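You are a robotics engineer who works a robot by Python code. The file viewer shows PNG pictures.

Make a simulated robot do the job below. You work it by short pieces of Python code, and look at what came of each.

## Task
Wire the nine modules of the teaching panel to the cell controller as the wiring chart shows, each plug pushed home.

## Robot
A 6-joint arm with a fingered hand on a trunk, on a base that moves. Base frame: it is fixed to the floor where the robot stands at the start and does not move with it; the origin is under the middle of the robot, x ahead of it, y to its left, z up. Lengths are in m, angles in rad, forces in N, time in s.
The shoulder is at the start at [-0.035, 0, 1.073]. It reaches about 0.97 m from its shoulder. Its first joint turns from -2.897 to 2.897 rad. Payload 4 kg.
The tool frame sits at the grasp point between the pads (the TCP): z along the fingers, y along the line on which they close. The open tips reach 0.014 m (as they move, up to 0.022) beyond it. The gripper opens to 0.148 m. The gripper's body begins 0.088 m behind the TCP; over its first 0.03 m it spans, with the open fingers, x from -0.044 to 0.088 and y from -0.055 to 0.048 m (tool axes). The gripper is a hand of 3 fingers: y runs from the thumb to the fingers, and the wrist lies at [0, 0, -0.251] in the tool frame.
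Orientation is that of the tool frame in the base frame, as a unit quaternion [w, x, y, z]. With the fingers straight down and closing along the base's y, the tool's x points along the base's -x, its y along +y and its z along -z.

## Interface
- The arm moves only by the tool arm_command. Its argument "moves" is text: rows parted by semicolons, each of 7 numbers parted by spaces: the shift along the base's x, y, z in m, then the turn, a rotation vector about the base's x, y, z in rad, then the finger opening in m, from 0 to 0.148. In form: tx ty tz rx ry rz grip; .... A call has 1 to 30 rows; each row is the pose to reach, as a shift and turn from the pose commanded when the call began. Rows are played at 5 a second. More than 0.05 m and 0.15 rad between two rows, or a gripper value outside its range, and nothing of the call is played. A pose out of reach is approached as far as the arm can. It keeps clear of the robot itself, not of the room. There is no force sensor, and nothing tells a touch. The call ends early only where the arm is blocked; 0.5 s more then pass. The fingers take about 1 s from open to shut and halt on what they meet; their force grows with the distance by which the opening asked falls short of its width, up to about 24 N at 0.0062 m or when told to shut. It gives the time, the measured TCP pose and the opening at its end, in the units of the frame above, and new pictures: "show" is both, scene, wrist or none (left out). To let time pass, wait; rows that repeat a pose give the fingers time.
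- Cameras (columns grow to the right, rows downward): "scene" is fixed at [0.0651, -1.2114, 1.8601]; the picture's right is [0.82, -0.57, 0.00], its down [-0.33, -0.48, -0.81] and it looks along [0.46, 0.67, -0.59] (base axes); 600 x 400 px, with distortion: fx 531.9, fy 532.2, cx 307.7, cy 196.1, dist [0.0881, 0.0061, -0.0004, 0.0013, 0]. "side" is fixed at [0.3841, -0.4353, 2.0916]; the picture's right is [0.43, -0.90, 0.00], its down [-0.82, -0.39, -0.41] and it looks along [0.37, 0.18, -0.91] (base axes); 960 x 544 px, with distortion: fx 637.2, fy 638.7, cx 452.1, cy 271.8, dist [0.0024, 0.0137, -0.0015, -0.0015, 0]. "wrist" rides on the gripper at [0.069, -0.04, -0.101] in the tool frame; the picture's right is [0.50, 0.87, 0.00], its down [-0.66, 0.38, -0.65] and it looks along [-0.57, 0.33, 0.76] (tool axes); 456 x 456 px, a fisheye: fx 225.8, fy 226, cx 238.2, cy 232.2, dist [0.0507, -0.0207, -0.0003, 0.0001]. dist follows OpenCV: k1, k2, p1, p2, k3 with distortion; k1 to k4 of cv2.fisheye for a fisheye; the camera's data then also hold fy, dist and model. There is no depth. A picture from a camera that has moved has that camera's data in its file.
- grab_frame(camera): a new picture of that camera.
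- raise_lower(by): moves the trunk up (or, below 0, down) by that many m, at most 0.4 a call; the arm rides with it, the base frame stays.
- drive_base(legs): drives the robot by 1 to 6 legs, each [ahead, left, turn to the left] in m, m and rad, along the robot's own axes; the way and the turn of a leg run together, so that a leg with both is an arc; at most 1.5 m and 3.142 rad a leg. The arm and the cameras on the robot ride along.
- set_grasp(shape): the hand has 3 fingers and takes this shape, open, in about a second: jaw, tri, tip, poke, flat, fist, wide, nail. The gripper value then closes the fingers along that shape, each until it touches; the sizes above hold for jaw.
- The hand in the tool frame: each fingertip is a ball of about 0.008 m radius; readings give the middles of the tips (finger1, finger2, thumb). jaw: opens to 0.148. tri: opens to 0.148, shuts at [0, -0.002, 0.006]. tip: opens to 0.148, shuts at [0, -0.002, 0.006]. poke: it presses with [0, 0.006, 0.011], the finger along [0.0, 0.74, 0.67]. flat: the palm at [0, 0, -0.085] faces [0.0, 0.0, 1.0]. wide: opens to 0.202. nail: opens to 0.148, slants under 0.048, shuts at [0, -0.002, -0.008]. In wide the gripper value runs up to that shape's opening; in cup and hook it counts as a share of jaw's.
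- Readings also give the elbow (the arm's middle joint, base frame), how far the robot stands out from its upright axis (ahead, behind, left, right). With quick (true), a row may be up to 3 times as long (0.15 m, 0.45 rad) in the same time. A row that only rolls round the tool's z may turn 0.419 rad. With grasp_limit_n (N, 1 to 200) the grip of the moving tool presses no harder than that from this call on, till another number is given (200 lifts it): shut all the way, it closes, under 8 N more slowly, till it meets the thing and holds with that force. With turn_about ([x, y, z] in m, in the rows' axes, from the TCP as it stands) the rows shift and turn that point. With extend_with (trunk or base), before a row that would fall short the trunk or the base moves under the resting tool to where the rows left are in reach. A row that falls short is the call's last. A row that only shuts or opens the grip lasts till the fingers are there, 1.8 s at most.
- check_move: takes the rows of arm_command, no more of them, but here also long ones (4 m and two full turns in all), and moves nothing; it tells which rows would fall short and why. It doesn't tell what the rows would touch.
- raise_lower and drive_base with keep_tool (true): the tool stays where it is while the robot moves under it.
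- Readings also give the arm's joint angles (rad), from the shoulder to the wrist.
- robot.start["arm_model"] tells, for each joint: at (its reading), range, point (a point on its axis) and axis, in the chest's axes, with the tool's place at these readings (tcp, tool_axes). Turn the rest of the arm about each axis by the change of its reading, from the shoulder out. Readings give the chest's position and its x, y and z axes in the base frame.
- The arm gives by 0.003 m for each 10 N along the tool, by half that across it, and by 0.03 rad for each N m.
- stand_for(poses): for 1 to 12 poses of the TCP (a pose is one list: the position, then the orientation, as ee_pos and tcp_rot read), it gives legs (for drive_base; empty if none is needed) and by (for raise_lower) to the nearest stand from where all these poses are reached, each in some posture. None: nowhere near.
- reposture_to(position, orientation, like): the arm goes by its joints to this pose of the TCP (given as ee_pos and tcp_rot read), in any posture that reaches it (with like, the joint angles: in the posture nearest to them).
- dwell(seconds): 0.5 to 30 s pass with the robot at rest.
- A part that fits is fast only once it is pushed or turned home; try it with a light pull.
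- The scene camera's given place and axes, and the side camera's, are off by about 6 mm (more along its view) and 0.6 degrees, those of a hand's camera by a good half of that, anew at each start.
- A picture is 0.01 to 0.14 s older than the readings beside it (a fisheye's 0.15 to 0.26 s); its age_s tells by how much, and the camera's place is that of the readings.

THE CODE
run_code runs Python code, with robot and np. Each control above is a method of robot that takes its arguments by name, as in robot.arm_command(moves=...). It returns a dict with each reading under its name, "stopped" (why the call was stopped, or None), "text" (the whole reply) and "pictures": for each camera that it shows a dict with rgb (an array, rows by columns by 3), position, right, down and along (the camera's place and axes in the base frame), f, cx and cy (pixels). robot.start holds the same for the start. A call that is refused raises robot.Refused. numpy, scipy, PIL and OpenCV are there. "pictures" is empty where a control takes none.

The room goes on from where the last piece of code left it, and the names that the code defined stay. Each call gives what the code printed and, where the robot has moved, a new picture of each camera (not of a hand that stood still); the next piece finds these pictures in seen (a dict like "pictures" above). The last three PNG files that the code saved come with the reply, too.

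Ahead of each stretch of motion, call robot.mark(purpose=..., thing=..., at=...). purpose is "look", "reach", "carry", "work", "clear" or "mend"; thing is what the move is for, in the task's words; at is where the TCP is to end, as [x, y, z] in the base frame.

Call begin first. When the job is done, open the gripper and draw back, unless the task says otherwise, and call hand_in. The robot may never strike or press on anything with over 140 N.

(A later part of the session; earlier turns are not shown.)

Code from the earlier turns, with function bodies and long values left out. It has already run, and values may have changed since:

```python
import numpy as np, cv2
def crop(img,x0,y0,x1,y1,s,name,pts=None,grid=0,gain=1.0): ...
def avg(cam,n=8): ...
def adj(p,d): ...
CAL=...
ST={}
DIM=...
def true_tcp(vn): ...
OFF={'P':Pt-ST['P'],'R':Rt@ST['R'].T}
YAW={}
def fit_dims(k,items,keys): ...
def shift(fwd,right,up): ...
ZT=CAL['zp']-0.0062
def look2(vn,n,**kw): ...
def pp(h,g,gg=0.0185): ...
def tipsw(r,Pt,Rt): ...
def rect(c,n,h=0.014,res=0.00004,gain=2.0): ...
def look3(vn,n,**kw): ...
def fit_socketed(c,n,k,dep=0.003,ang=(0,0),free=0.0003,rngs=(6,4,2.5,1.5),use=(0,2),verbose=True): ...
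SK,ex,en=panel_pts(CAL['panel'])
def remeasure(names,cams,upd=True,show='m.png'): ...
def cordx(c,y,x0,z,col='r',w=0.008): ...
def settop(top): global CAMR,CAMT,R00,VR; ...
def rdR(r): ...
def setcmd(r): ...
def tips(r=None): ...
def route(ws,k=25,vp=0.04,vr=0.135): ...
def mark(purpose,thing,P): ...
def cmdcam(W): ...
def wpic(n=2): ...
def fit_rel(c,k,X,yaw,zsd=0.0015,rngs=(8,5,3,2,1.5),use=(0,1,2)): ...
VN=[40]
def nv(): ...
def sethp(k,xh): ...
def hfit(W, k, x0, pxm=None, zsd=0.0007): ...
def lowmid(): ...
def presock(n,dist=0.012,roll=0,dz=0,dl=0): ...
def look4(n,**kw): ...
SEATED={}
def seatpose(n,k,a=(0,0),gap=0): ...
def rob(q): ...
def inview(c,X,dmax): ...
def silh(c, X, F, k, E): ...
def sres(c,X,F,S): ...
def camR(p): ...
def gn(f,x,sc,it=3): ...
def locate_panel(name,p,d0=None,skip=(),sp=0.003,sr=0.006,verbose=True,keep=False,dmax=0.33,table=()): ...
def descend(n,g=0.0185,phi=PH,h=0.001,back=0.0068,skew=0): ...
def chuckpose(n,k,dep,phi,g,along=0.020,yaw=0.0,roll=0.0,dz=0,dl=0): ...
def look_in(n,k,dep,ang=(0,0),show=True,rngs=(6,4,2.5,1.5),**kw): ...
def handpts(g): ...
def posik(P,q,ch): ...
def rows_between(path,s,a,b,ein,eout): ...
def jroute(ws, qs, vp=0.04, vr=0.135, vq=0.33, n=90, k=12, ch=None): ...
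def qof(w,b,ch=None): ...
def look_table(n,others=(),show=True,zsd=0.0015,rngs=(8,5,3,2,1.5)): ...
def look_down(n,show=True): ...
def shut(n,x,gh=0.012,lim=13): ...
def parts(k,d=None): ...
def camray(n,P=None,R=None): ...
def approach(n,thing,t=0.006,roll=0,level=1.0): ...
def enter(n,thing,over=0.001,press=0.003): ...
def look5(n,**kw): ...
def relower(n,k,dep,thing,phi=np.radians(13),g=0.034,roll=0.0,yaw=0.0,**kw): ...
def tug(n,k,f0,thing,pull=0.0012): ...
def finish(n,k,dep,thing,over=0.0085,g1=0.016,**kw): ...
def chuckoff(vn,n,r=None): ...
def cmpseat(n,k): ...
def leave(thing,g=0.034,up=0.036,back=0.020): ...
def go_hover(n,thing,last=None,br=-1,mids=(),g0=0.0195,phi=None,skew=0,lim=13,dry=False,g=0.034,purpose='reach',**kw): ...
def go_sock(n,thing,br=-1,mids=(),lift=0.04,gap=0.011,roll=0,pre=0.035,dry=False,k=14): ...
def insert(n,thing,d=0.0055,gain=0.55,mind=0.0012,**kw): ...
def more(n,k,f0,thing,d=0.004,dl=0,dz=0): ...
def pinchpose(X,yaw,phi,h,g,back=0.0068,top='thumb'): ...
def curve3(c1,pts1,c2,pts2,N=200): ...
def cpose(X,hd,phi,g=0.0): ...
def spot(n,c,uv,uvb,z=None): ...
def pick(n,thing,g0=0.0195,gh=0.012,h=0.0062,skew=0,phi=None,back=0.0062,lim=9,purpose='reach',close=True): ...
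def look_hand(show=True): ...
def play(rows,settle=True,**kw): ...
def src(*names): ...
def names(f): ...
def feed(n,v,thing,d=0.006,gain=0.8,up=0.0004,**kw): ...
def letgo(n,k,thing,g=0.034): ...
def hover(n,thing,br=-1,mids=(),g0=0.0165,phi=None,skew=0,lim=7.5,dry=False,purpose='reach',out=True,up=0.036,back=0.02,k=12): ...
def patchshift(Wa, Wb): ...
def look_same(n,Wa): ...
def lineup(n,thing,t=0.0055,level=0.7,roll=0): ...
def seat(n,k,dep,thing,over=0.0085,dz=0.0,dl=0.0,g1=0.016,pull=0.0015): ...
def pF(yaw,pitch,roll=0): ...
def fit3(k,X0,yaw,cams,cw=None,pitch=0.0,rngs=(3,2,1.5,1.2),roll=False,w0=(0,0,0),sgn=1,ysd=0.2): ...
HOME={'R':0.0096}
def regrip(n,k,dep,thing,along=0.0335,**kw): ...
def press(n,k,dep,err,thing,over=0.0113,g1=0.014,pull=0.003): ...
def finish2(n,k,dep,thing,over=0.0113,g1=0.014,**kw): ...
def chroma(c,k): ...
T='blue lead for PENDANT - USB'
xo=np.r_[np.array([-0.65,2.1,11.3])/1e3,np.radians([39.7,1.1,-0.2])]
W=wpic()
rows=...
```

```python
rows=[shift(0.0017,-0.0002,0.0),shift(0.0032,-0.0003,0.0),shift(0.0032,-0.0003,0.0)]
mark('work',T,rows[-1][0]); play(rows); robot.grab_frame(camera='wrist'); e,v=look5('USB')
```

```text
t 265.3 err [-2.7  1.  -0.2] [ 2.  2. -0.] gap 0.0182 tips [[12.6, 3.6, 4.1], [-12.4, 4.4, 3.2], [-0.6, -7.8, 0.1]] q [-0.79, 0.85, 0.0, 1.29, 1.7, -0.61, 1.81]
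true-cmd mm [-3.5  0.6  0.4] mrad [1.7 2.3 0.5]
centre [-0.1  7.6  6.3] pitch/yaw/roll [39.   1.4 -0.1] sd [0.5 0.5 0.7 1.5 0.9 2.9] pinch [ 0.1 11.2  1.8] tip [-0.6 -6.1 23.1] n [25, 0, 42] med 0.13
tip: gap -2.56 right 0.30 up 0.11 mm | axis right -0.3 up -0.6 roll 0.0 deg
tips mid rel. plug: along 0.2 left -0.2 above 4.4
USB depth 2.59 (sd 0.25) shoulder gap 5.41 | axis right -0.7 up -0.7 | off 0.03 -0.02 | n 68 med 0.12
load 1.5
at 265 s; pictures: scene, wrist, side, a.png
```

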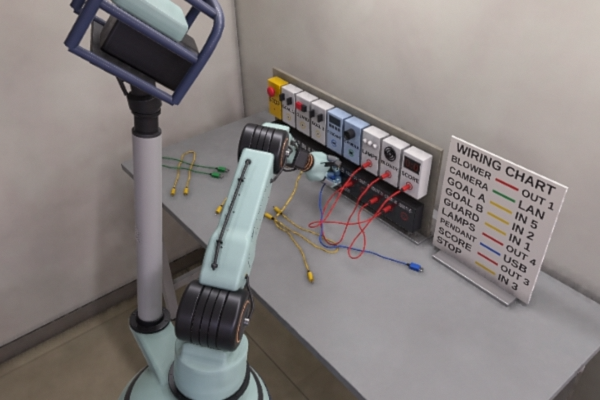

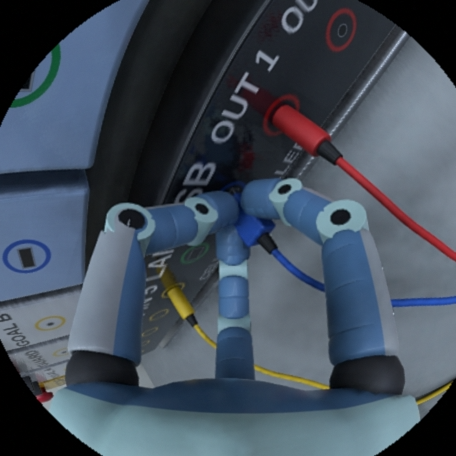

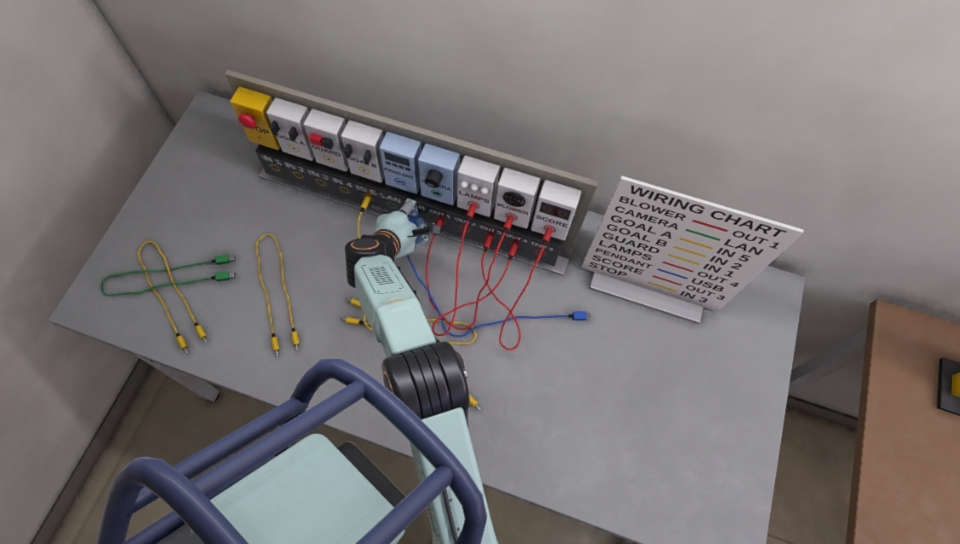

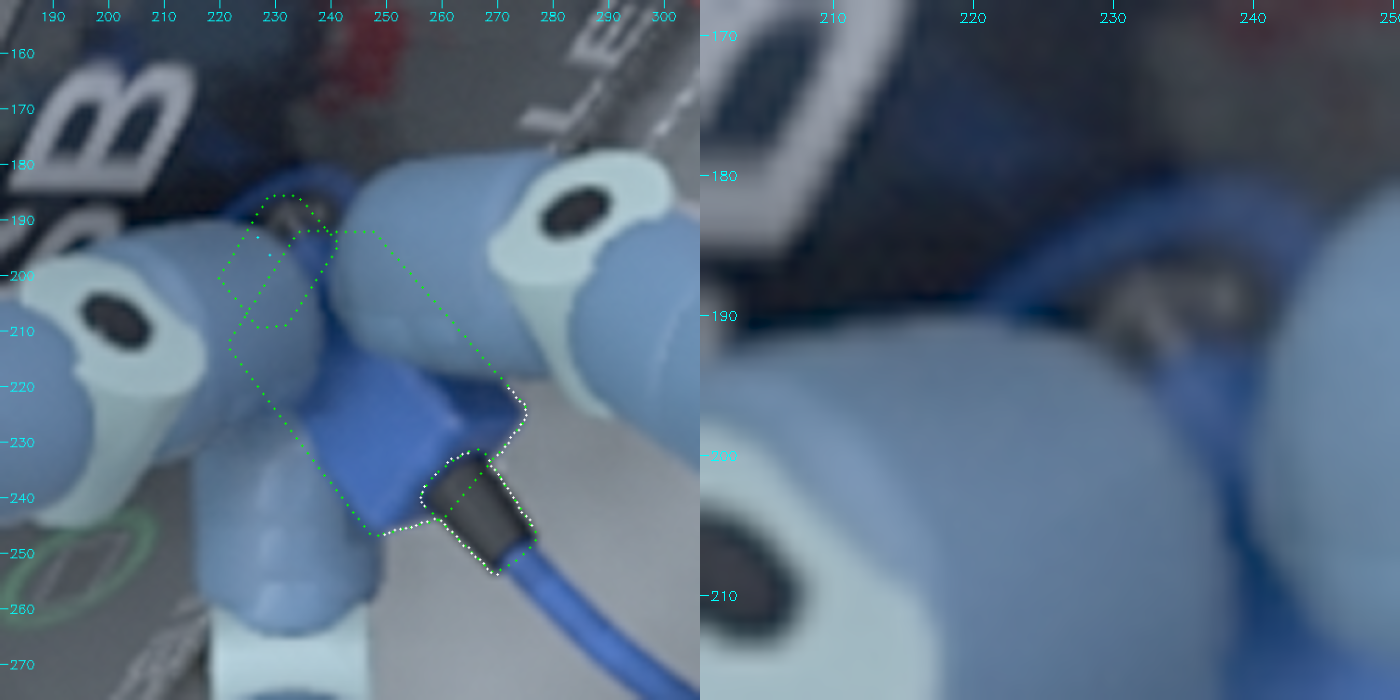

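```python
v,err=regrip('USB','B',0.0026,T,along=0.036); print(err)
```

```text
adjust 0
rows 4 clear table/panel/chart/wall [ 0.048 -0.002  0.296  0.688]
 margin 0.39 max dq [0.02 0.04 0.   0.09 0.3  0.14 0.3 ] end q [-0.85  0.94  0.    1.52  0.9  -1.04  2.61]
t 267.6 err [ 0.9  2.5 -1. ] [ 2. -1. -2.] gap 0.0306 tips [[20.2, 11.4, 5.7], [-19.7, 11.0, 6.0], [-0.7, -23.9, 5.6]] q [-0.85, 0.95, 0.0, 1.52, 0.91, -1.04, 2.61]
true-cmd mm [-0.3  0.2 -1.1] mrad [-0.7 12.5  2. ]
USB depth 2.39 (sd 0.67) shoulder gap 5.61 | axis right -2.6 up 4.9 | off 0.29 -0.14 | n 67 med 0.14
   in hand [ 0.5 -4.4 25. ] [18.6  2.5  0.2]
chuck off axis right/up [ 0.7 -1.4] behind shoulder 35.1
[ 0.0007 -0.0014 -0.0009]
at 268 s; pictures: scene, wrist, side, a.png
```

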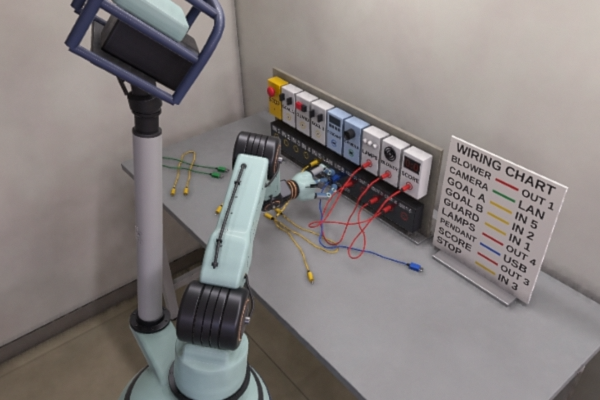

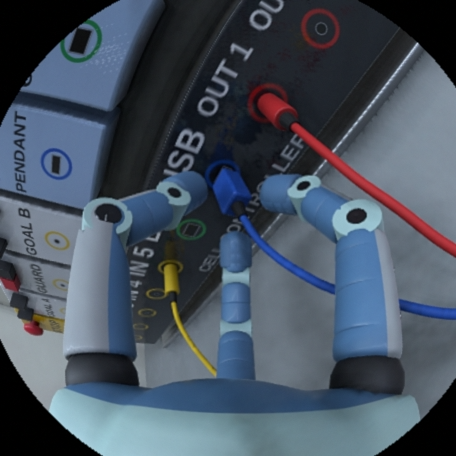

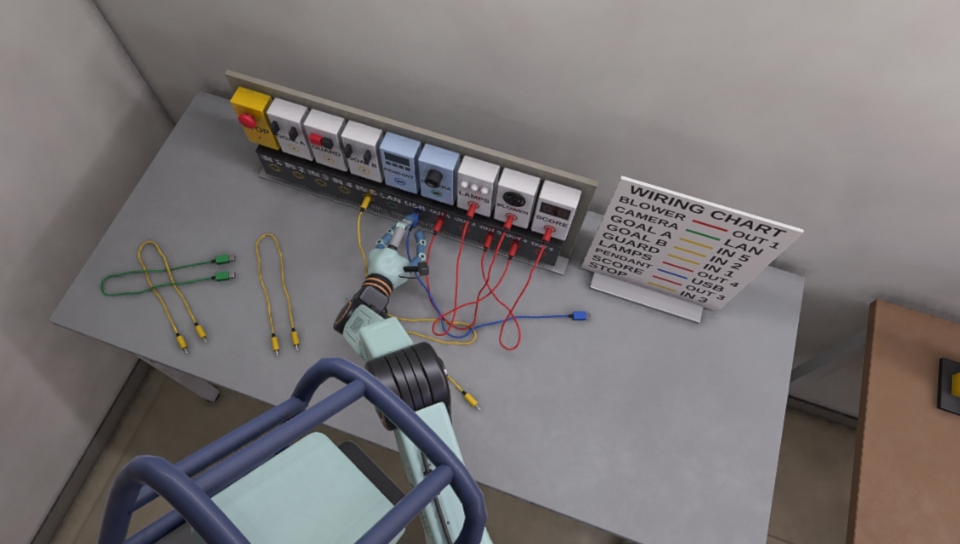

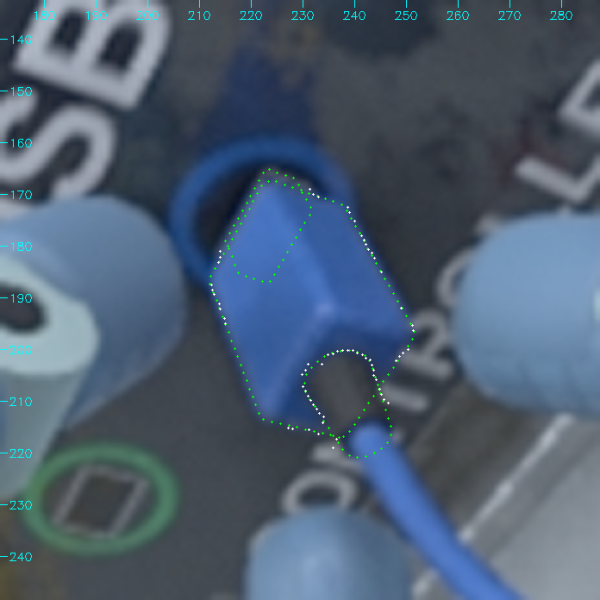

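```python
def press(n,k,dep,err,thing,over=0.0113,g1=0.014,pull=0.003,hold=2):
    f0=OFF['P']@en; e0=(np.array(ST['r']['ee_pos'])-ST['P'])@en; d=DIM[k]['pl']-dep+over; S0=shift(np.clip(err[2],-0.003,0.003),-err[0],-err[1]*0.7)
    rows=[(S0[0],S0[1],g1),(S0[0],S0[1],0.0)]+[(S0[0]+en*d*t,S0[1],0.0) for t in (0.25,0.55,0.82,1.0)+(1.0,)*hold]
    mark('work',thing,rows[-1][0]); play(rows,grasp_limit_n=200); robot.grab_frame(camera='wrist')
    v=look_in(n,k,DIM[k]['pl']-0.001,rngs=(5,3,2,1.5)); print('load mm: camera %.1f readings %.1f'%((f0-OFF['P']@en)*1e3,(e0-(np.array(ST['r']['ee_pos'])-ST['P'])@en)*1e3))
    if k not in HOME or abs(HOME[k]-v[0])>0.0011: print('CHECK: not known to be home'); return v,f0
    return tug(n,k,f0,thing,pull),f0
v,f0=press('USB','B',v[0],err,T,over=0.012,g1=0.016)
```

```text
t 269.9 err [-10.3   1.1  -1.7] [ 2. 10. -7.] gap 0.0047 tips [[12.2, 8.7, 7.0], [-8.3, 7.1, 6.8], [0.1, -2.7, 2.1]] q [-0.85, 0.96, 0.0, 1.48, 0.92, -1.02, 2.59]
true-cmd mm [-12.4   0.3  -1.2] mrad [ 0.1  7.7 -4.7]
USB depth 6.41 (sd 1.03) shoulder gap 1.59 | axis right -1.4 up 12.2 | off 0.25 -0.21 | n 22 med 0.20
   in hand [ 1.8 -1.8 25.2] [25.4  1.6  0.3]
load mm: camera 12.0 readings 11.3
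CHECK: not known to be home
at 270 s; pictures: scene, wrist, side, a.png
```

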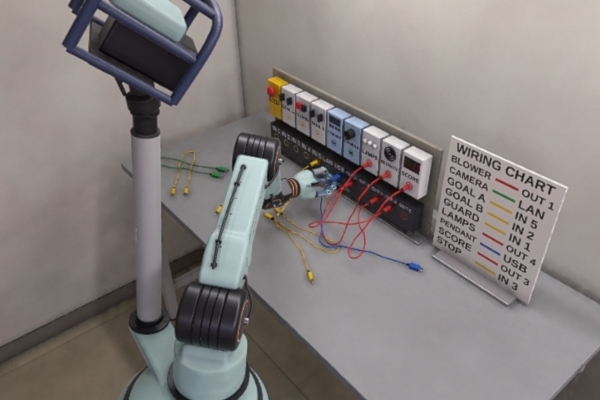

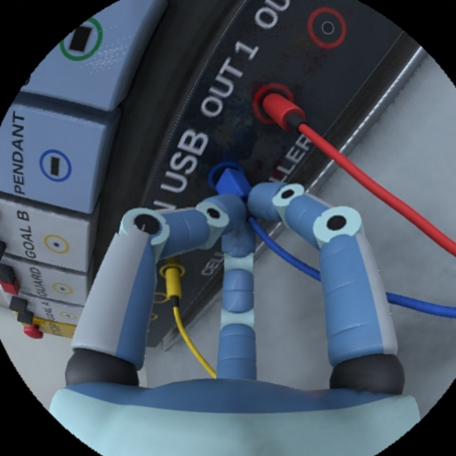

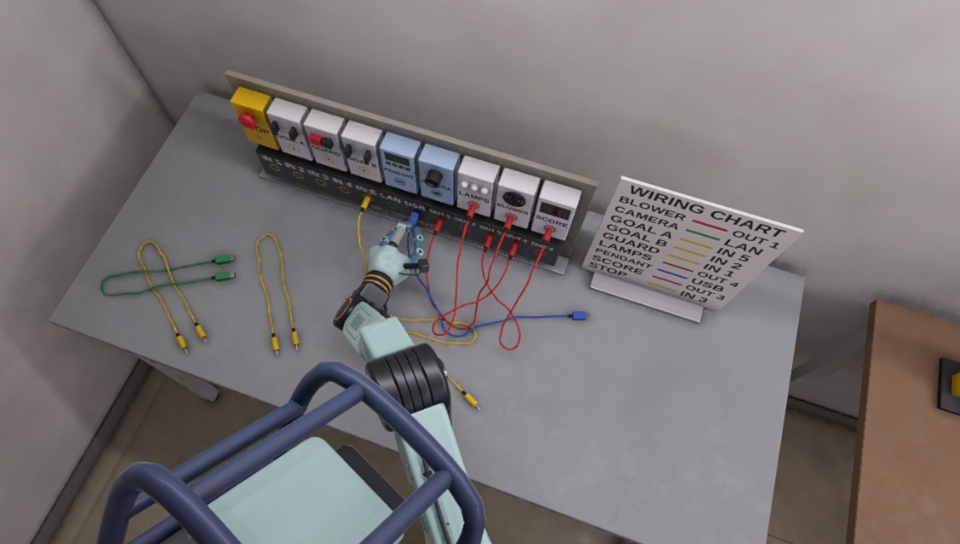

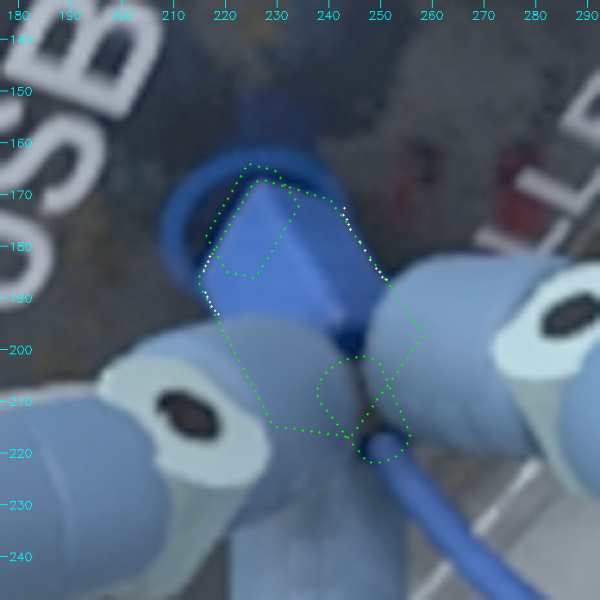

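```python
U=shift(-0.011,0,0); O=(U[0],U[1],0.028); B=shift(-0.0185,0,0.001); B=(B[0],B[1],0.028)
mark('mend',T+' (new grip to press home)',B[0]); play([U,O,B,B]); robot.grab_frame(camera='wrist')
v=look_in('USB','B',0.005,ang=(0,0.06)); Pt,Rt=true_tcp('W%d'%VN[0]); m=Pt+Rt@np.array([0,0,0.004])-SK['USB']
print('right/up',m@ex*1e3,m[2]*1e3,'behind shoulder',(-m@en-DIM['B']['pl']+v[0])*1e3)
```

```text
t 271.5 err [-0.9  2.  -1.5] [ 2.  1. -0.] gap 0.0287 tips [[18.4, 11.2, 6.6], [-20.1, 10.6, 6.1], [0.1, -21.8, 5.8]] q [-0.86, 0.94, 0.0, 1.52, 0.91, -1.05, 2.61]
true-cmd mm [ 1.4  1.2 -1.5] mrad [ 2.4  0.  -1.7]
USB depth 7.54 (sd 0.76) shoulder gap 0.46 | axis right -0.9 up 0.7 | off 0.14 -0.08 | n 58 med 0.17
   in hand [ 1.2 -5.2 29.9] [13.7  1.  -0.1]
right/up -0.8230310064870905 0.49352733005336713 behind shoulder 40.1958600491608
at 272 s; pictures: scene, wrist, side, a.png
```

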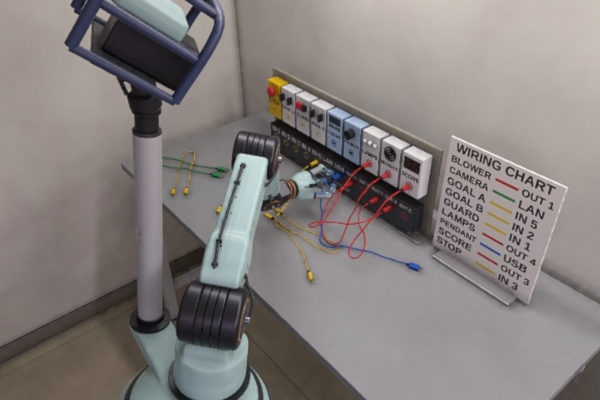

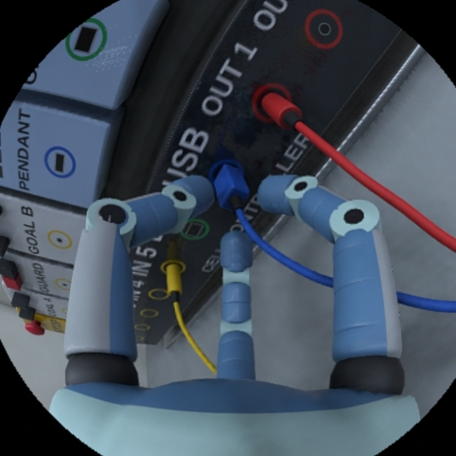

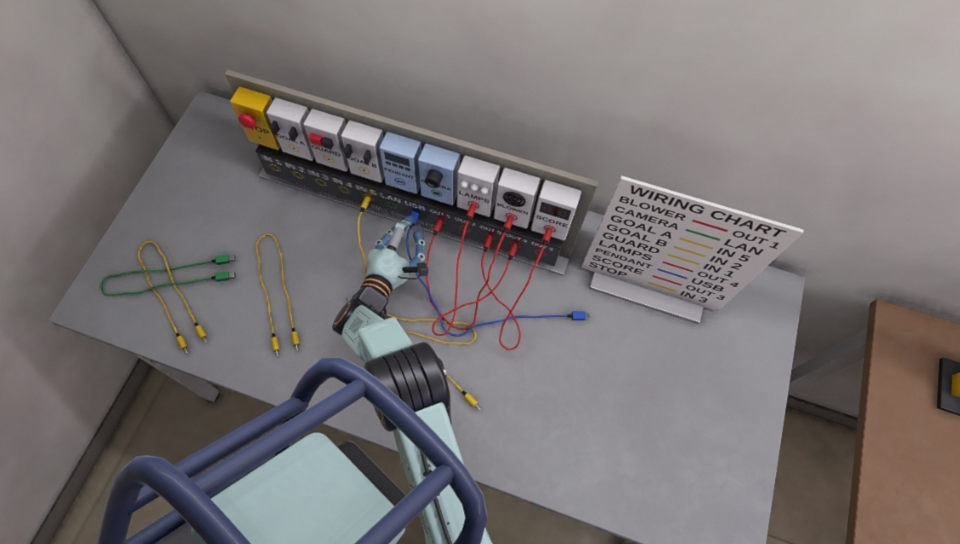

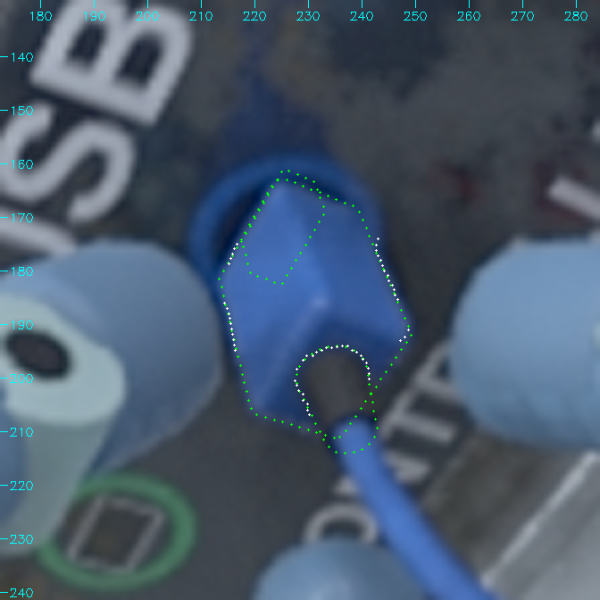

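```python
f0=OFF['P']@en; e0=(np.array(ST['r']['ee_pos'])-ST['P'])@en; S0=shift(0,0.0007,-0.0003); d=0.015
rows=[(S0[0],S0[1],0.010),(S0[0],S0[1],0.0)]+[(S0[0]+en*d*t,S0[1],0.0) for t in (0.35,0.7,0.9,1.0,1.0)]
mark('work',T,rows[-1][0]); play(rows,grasp_limit_n=200); robot.grab_frame(camera='wrist')
v=look_in('USB','B',0.0075,rngs=(3,2,1.5)); print('load mm: camera %.1f readings %.1f'%((f0-OFF['P']@en)*1e3,(e0-(np.array(ST['r']['ee_pos'])-ST['P'])@en)*1e3))
```

```text
t 274.2 err [-9.7  2.3 -0.6] [ 0.  1. -2.] gap 0.0084 tips [[9.3, 5.7, 3.6], [-6.4, 4.2, 4.3], [0.4, -6.8, 4.0]] q [-0.85, 0.95, 0.0, 1.5, 0.91, -1.03, 2.6]
true-cmd mm [-11.3   0.8  -0.4] mrad [-0.4  0.2 -0.4]
USB depth 8.34 (sd 0.97) shoulder gap -0.34 | axis right -1.8 up -1.9 | off 0.05 -0.02 | n 15 med 0.10
   in hand [ 1.5 -4.7 28.5] [11.1  1.9 -0. ]
load mm: camera 12.7 readings 8.7
at 274 s; pictures: scene, wrist, side, a.png
```

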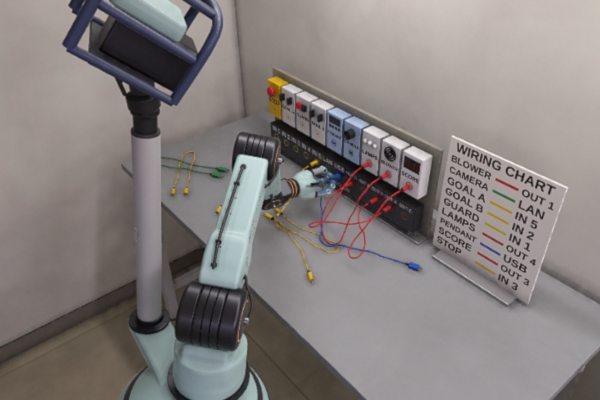

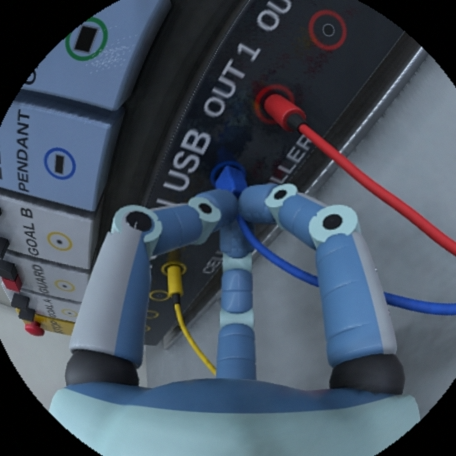

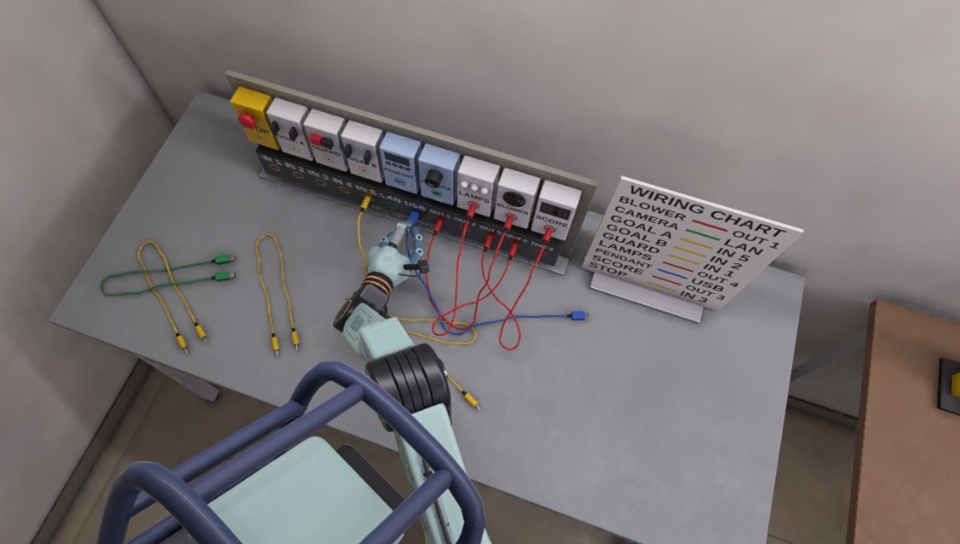

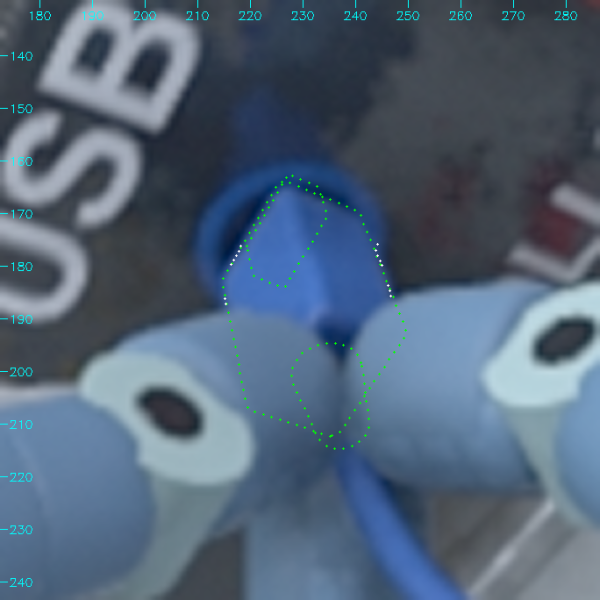

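```python
B=shift(-0.0128,0,0); mark('work',T+' (light pull)',B[0]); play([B]); robot.grab_frame(camera='wrist')
v=look_in('USB','B',0.008,rngs=(3,2,1.5),show=False); print('pull mm %.1f'%((OFF['P']@en-f0)*1000),(np.array(ST['r']['ee_pos'])-ST['P'])@en-e0)
v=letgo('USB','B',T,g=0.03)
```

```text
t 275.1 err [-0.6  2.2 -0.6] [ 2.  1. -0.] gap 0.0072 tips [[8.9, 4.3, 3.9], [-6.8, 2.2, 4.1], [0.4, -6.8, 4.0]] q [-0.85, 0.94, 0.0, 1.52, 0.91, -1.04, 2.61]
true-cmd mm [-1.   1.  -0.2] mrad [ 2.  -1.6 -1.4]
USB depth 8.54 (sd 0.80) shoulder gap -0.54 | axis right -0.6 up 0.7 | off 0.00 0.01 | n 27 med 0.09
   in hand [ 0.3 -4.5 31.4] [13.6  0.7 -0.1]
pull mm -2.5 0.00035723996649471876
t 276.0 err [0.9 0.1 0.8] [ 1. -0. -3.] gap 0.0331 tips [[19.2, 12.0, 6.3], [-21.3, 12.3, 5.1], [-0.4, -24.1, 5.8]] q [-0.85, 0.95, 0.0, 1.52, 0.91, -1.04, 2.61]
true-cmd mm [-0.7 -0.  -0.2] mrad [ 1.8 -0.1 -2.5]
USB depth 7.91 (sd 0.83) shoulder gap 0.09 | axis right -0.1 up -0.8 | off 0.04 0.06 | n 46 med 0.19
   in hand [-0.9 -4.6 29.5] [12.2  0.2 -0.1]
OUT1 depth 9.41 (sd 0.58) shoulder gap -0.41 | axis right -0.3 up 0.9 | off 0.07 -0.06 | n 122 med 0.12
at 276 s; pictures: scene, wrist, side, a.png
```

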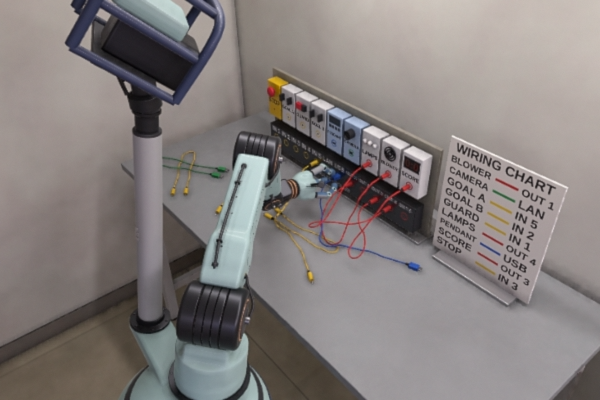

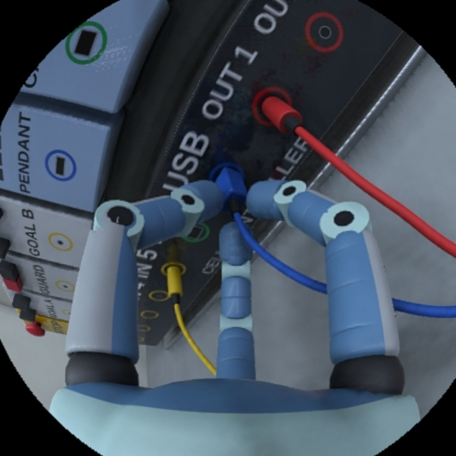

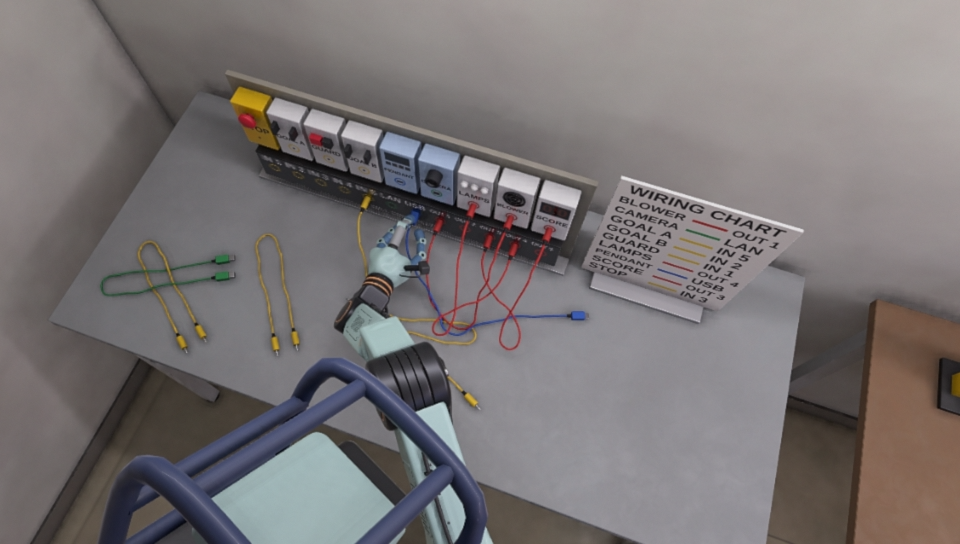

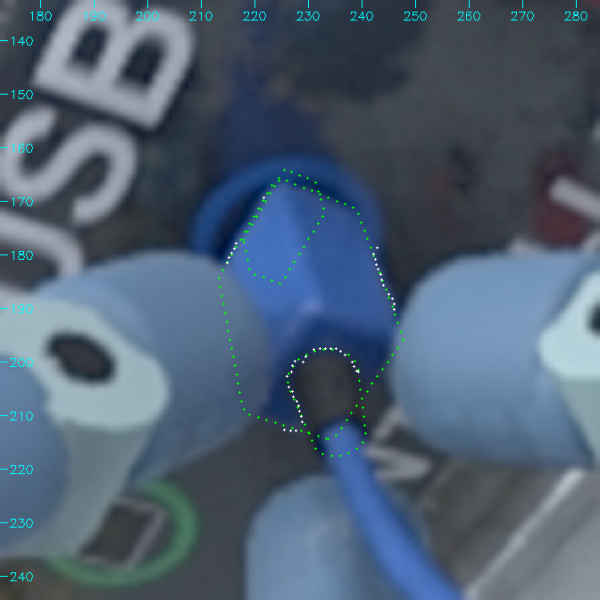

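```python
SEATED['USB']='B'; HOME['B']=0.0082
S=adj(avg('side',8),CAL['S']); C=adj(avg('scene',8),CAL['C'])
crop(S['rgb'],400,215,600,365,7,'c.png',grid=20,gain=1.3)
crop(C['rgb'],290,160,440,290,8,'b.png',grid=20,gain=1.3)
spot('Ba',S,(578,315.5),(560,316.5),z=ZT+0.0058); spot('Y4a',S,(471,399),(462,389))
remeasure(['Ba','Y4a'],[S,C])
```

```text
Ba [ 0.9147 -0.4774  0.8267] yaw -64.0 moved mm [0.4 0.7] deg -3.0 n [69] med 0.11
Y4a [ 0.6545 -0.3473  0.8271] yaw -109.8 moved mm [-1.4  1.5] deg 3.1 n [64] med 0.15
Ba [ 0.9145 -0.4774  0.8267] yaw -64.2 moved mm [-0.2 -0. ] deg -0.1 n [68, 58] med 0.19
Y4a [ 0.6542 -0.3474  0.8271] yaw -109.5 moved mm [-0.3 -0.1] deg 0.4 n [67, 36] med 0.18
at 276 s; pictures: c.png, b.png, m.png
```

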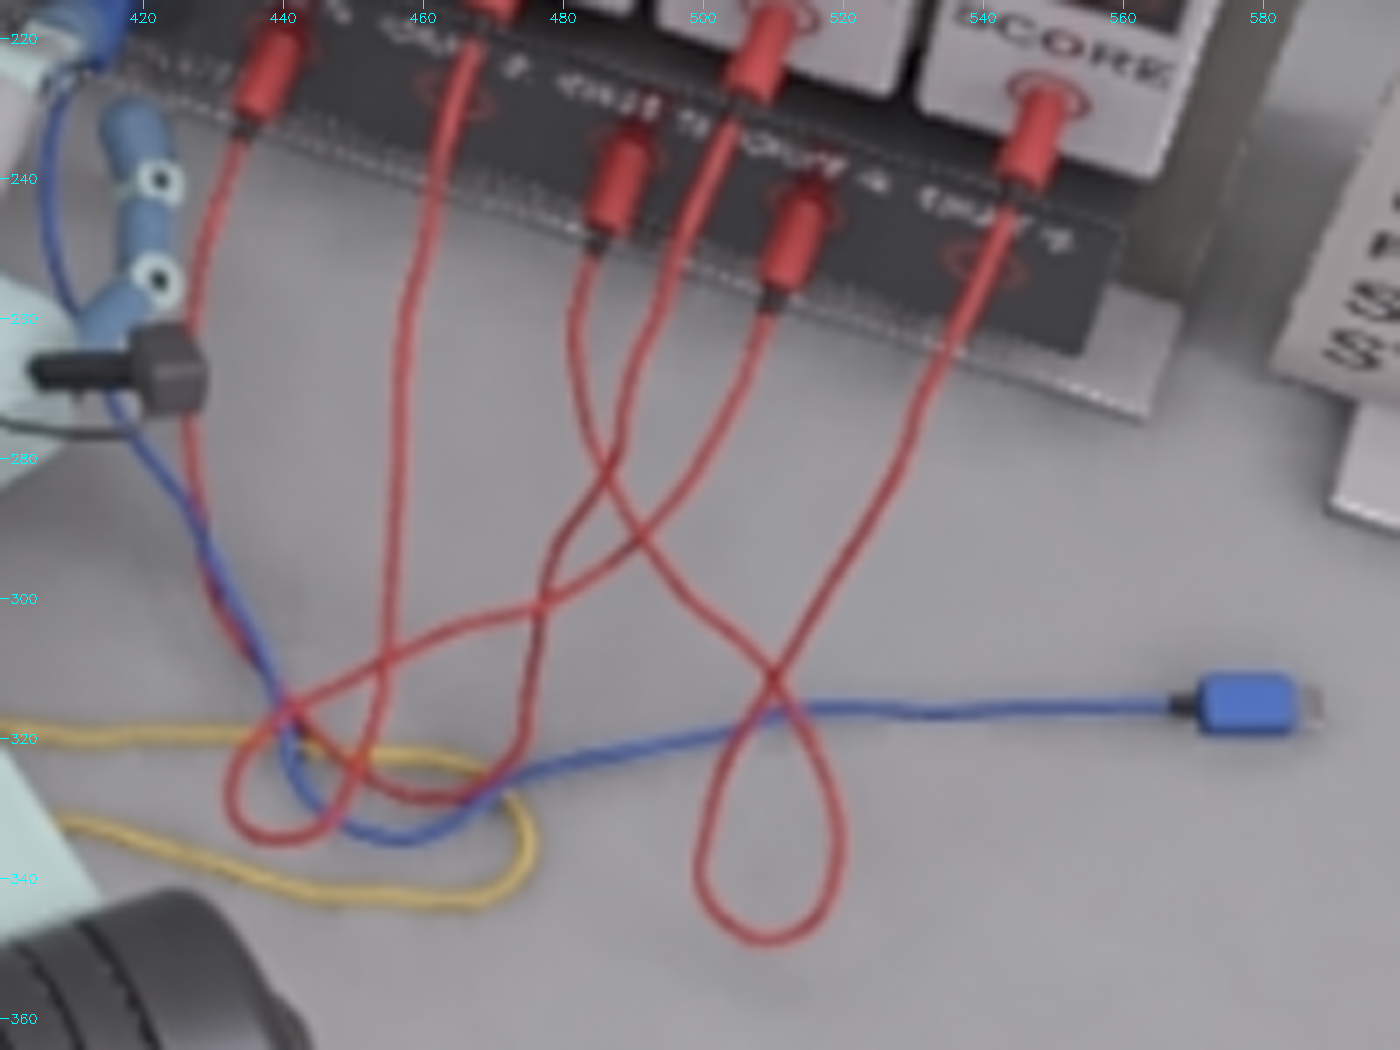

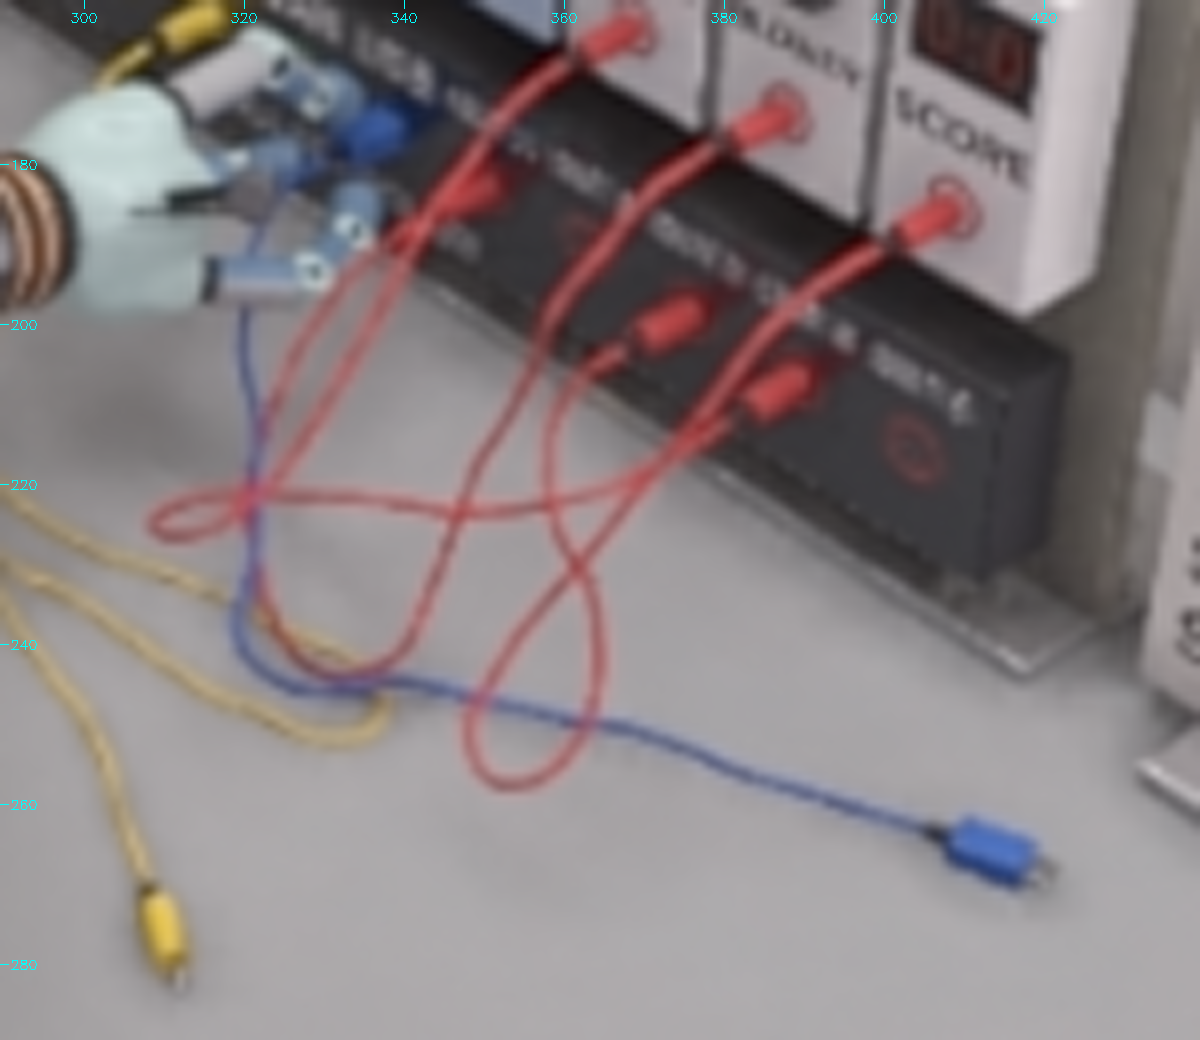

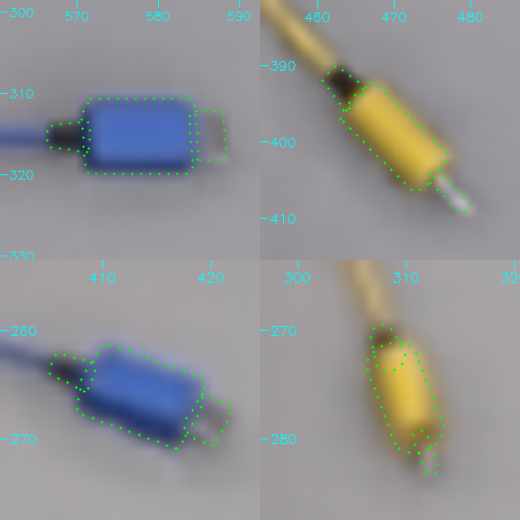

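```python
src('chest_at','chest_of','margin','report')
CAL['Ga'][2]=CAL['Gb'][2]=ZT+0.0068
items,Es=fit_dims('G',[(c_,CAL[n].copy(),YAW[n]) for n in ('Ga','Gb') for c_ in (S,)],['L','Wd','pl'])
remeasure(['Ga','Gb','Y1a','Y1b','Y2a','Y2b'],[S,C])
crop(S['rgb'],90,225,250,365,8,'c.png',grid=20,gain=1.5)
crop(C['rgb'],135,140,265,225,10,'b.png',grid=20,gain=1.4)
```

```text
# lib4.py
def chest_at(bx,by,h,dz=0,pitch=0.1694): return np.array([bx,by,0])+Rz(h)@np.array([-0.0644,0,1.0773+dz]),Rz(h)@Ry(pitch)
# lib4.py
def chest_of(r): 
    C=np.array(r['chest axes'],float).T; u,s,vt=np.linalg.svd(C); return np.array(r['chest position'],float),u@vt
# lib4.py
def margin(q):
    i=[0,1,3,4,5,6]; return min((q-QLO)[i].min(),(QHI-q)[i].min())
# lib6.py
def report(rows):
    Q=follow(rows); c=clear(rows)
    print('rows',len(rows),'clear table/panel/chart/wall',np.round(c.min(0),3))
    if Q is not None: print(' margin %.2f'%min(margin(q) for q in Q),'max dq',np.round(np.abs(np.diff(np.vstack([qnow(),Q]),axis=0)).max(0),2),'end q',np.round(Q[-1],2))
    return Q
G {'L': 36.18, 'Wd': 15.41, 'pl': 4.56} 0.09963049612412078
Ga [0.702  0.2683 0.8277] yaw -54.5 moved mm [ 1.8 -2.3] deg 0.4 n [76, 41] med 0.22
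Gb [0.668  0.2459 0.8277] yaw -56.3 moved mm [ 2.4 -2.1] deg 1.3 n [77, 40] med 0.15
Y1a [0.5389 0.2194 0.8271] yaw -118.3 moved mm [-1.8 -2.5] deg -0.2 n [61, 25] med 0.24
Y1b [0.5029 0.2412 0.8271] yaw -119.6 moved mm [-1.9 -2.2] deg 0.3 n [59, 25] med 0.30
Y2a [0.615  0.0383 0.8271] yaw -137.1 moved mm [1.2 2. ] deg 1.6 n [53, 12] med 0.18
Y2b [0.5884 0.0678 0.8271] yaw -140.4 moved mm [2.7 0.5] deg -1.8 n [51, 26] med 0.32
at 276 s; pictures: m.png, c.png, b.png
```

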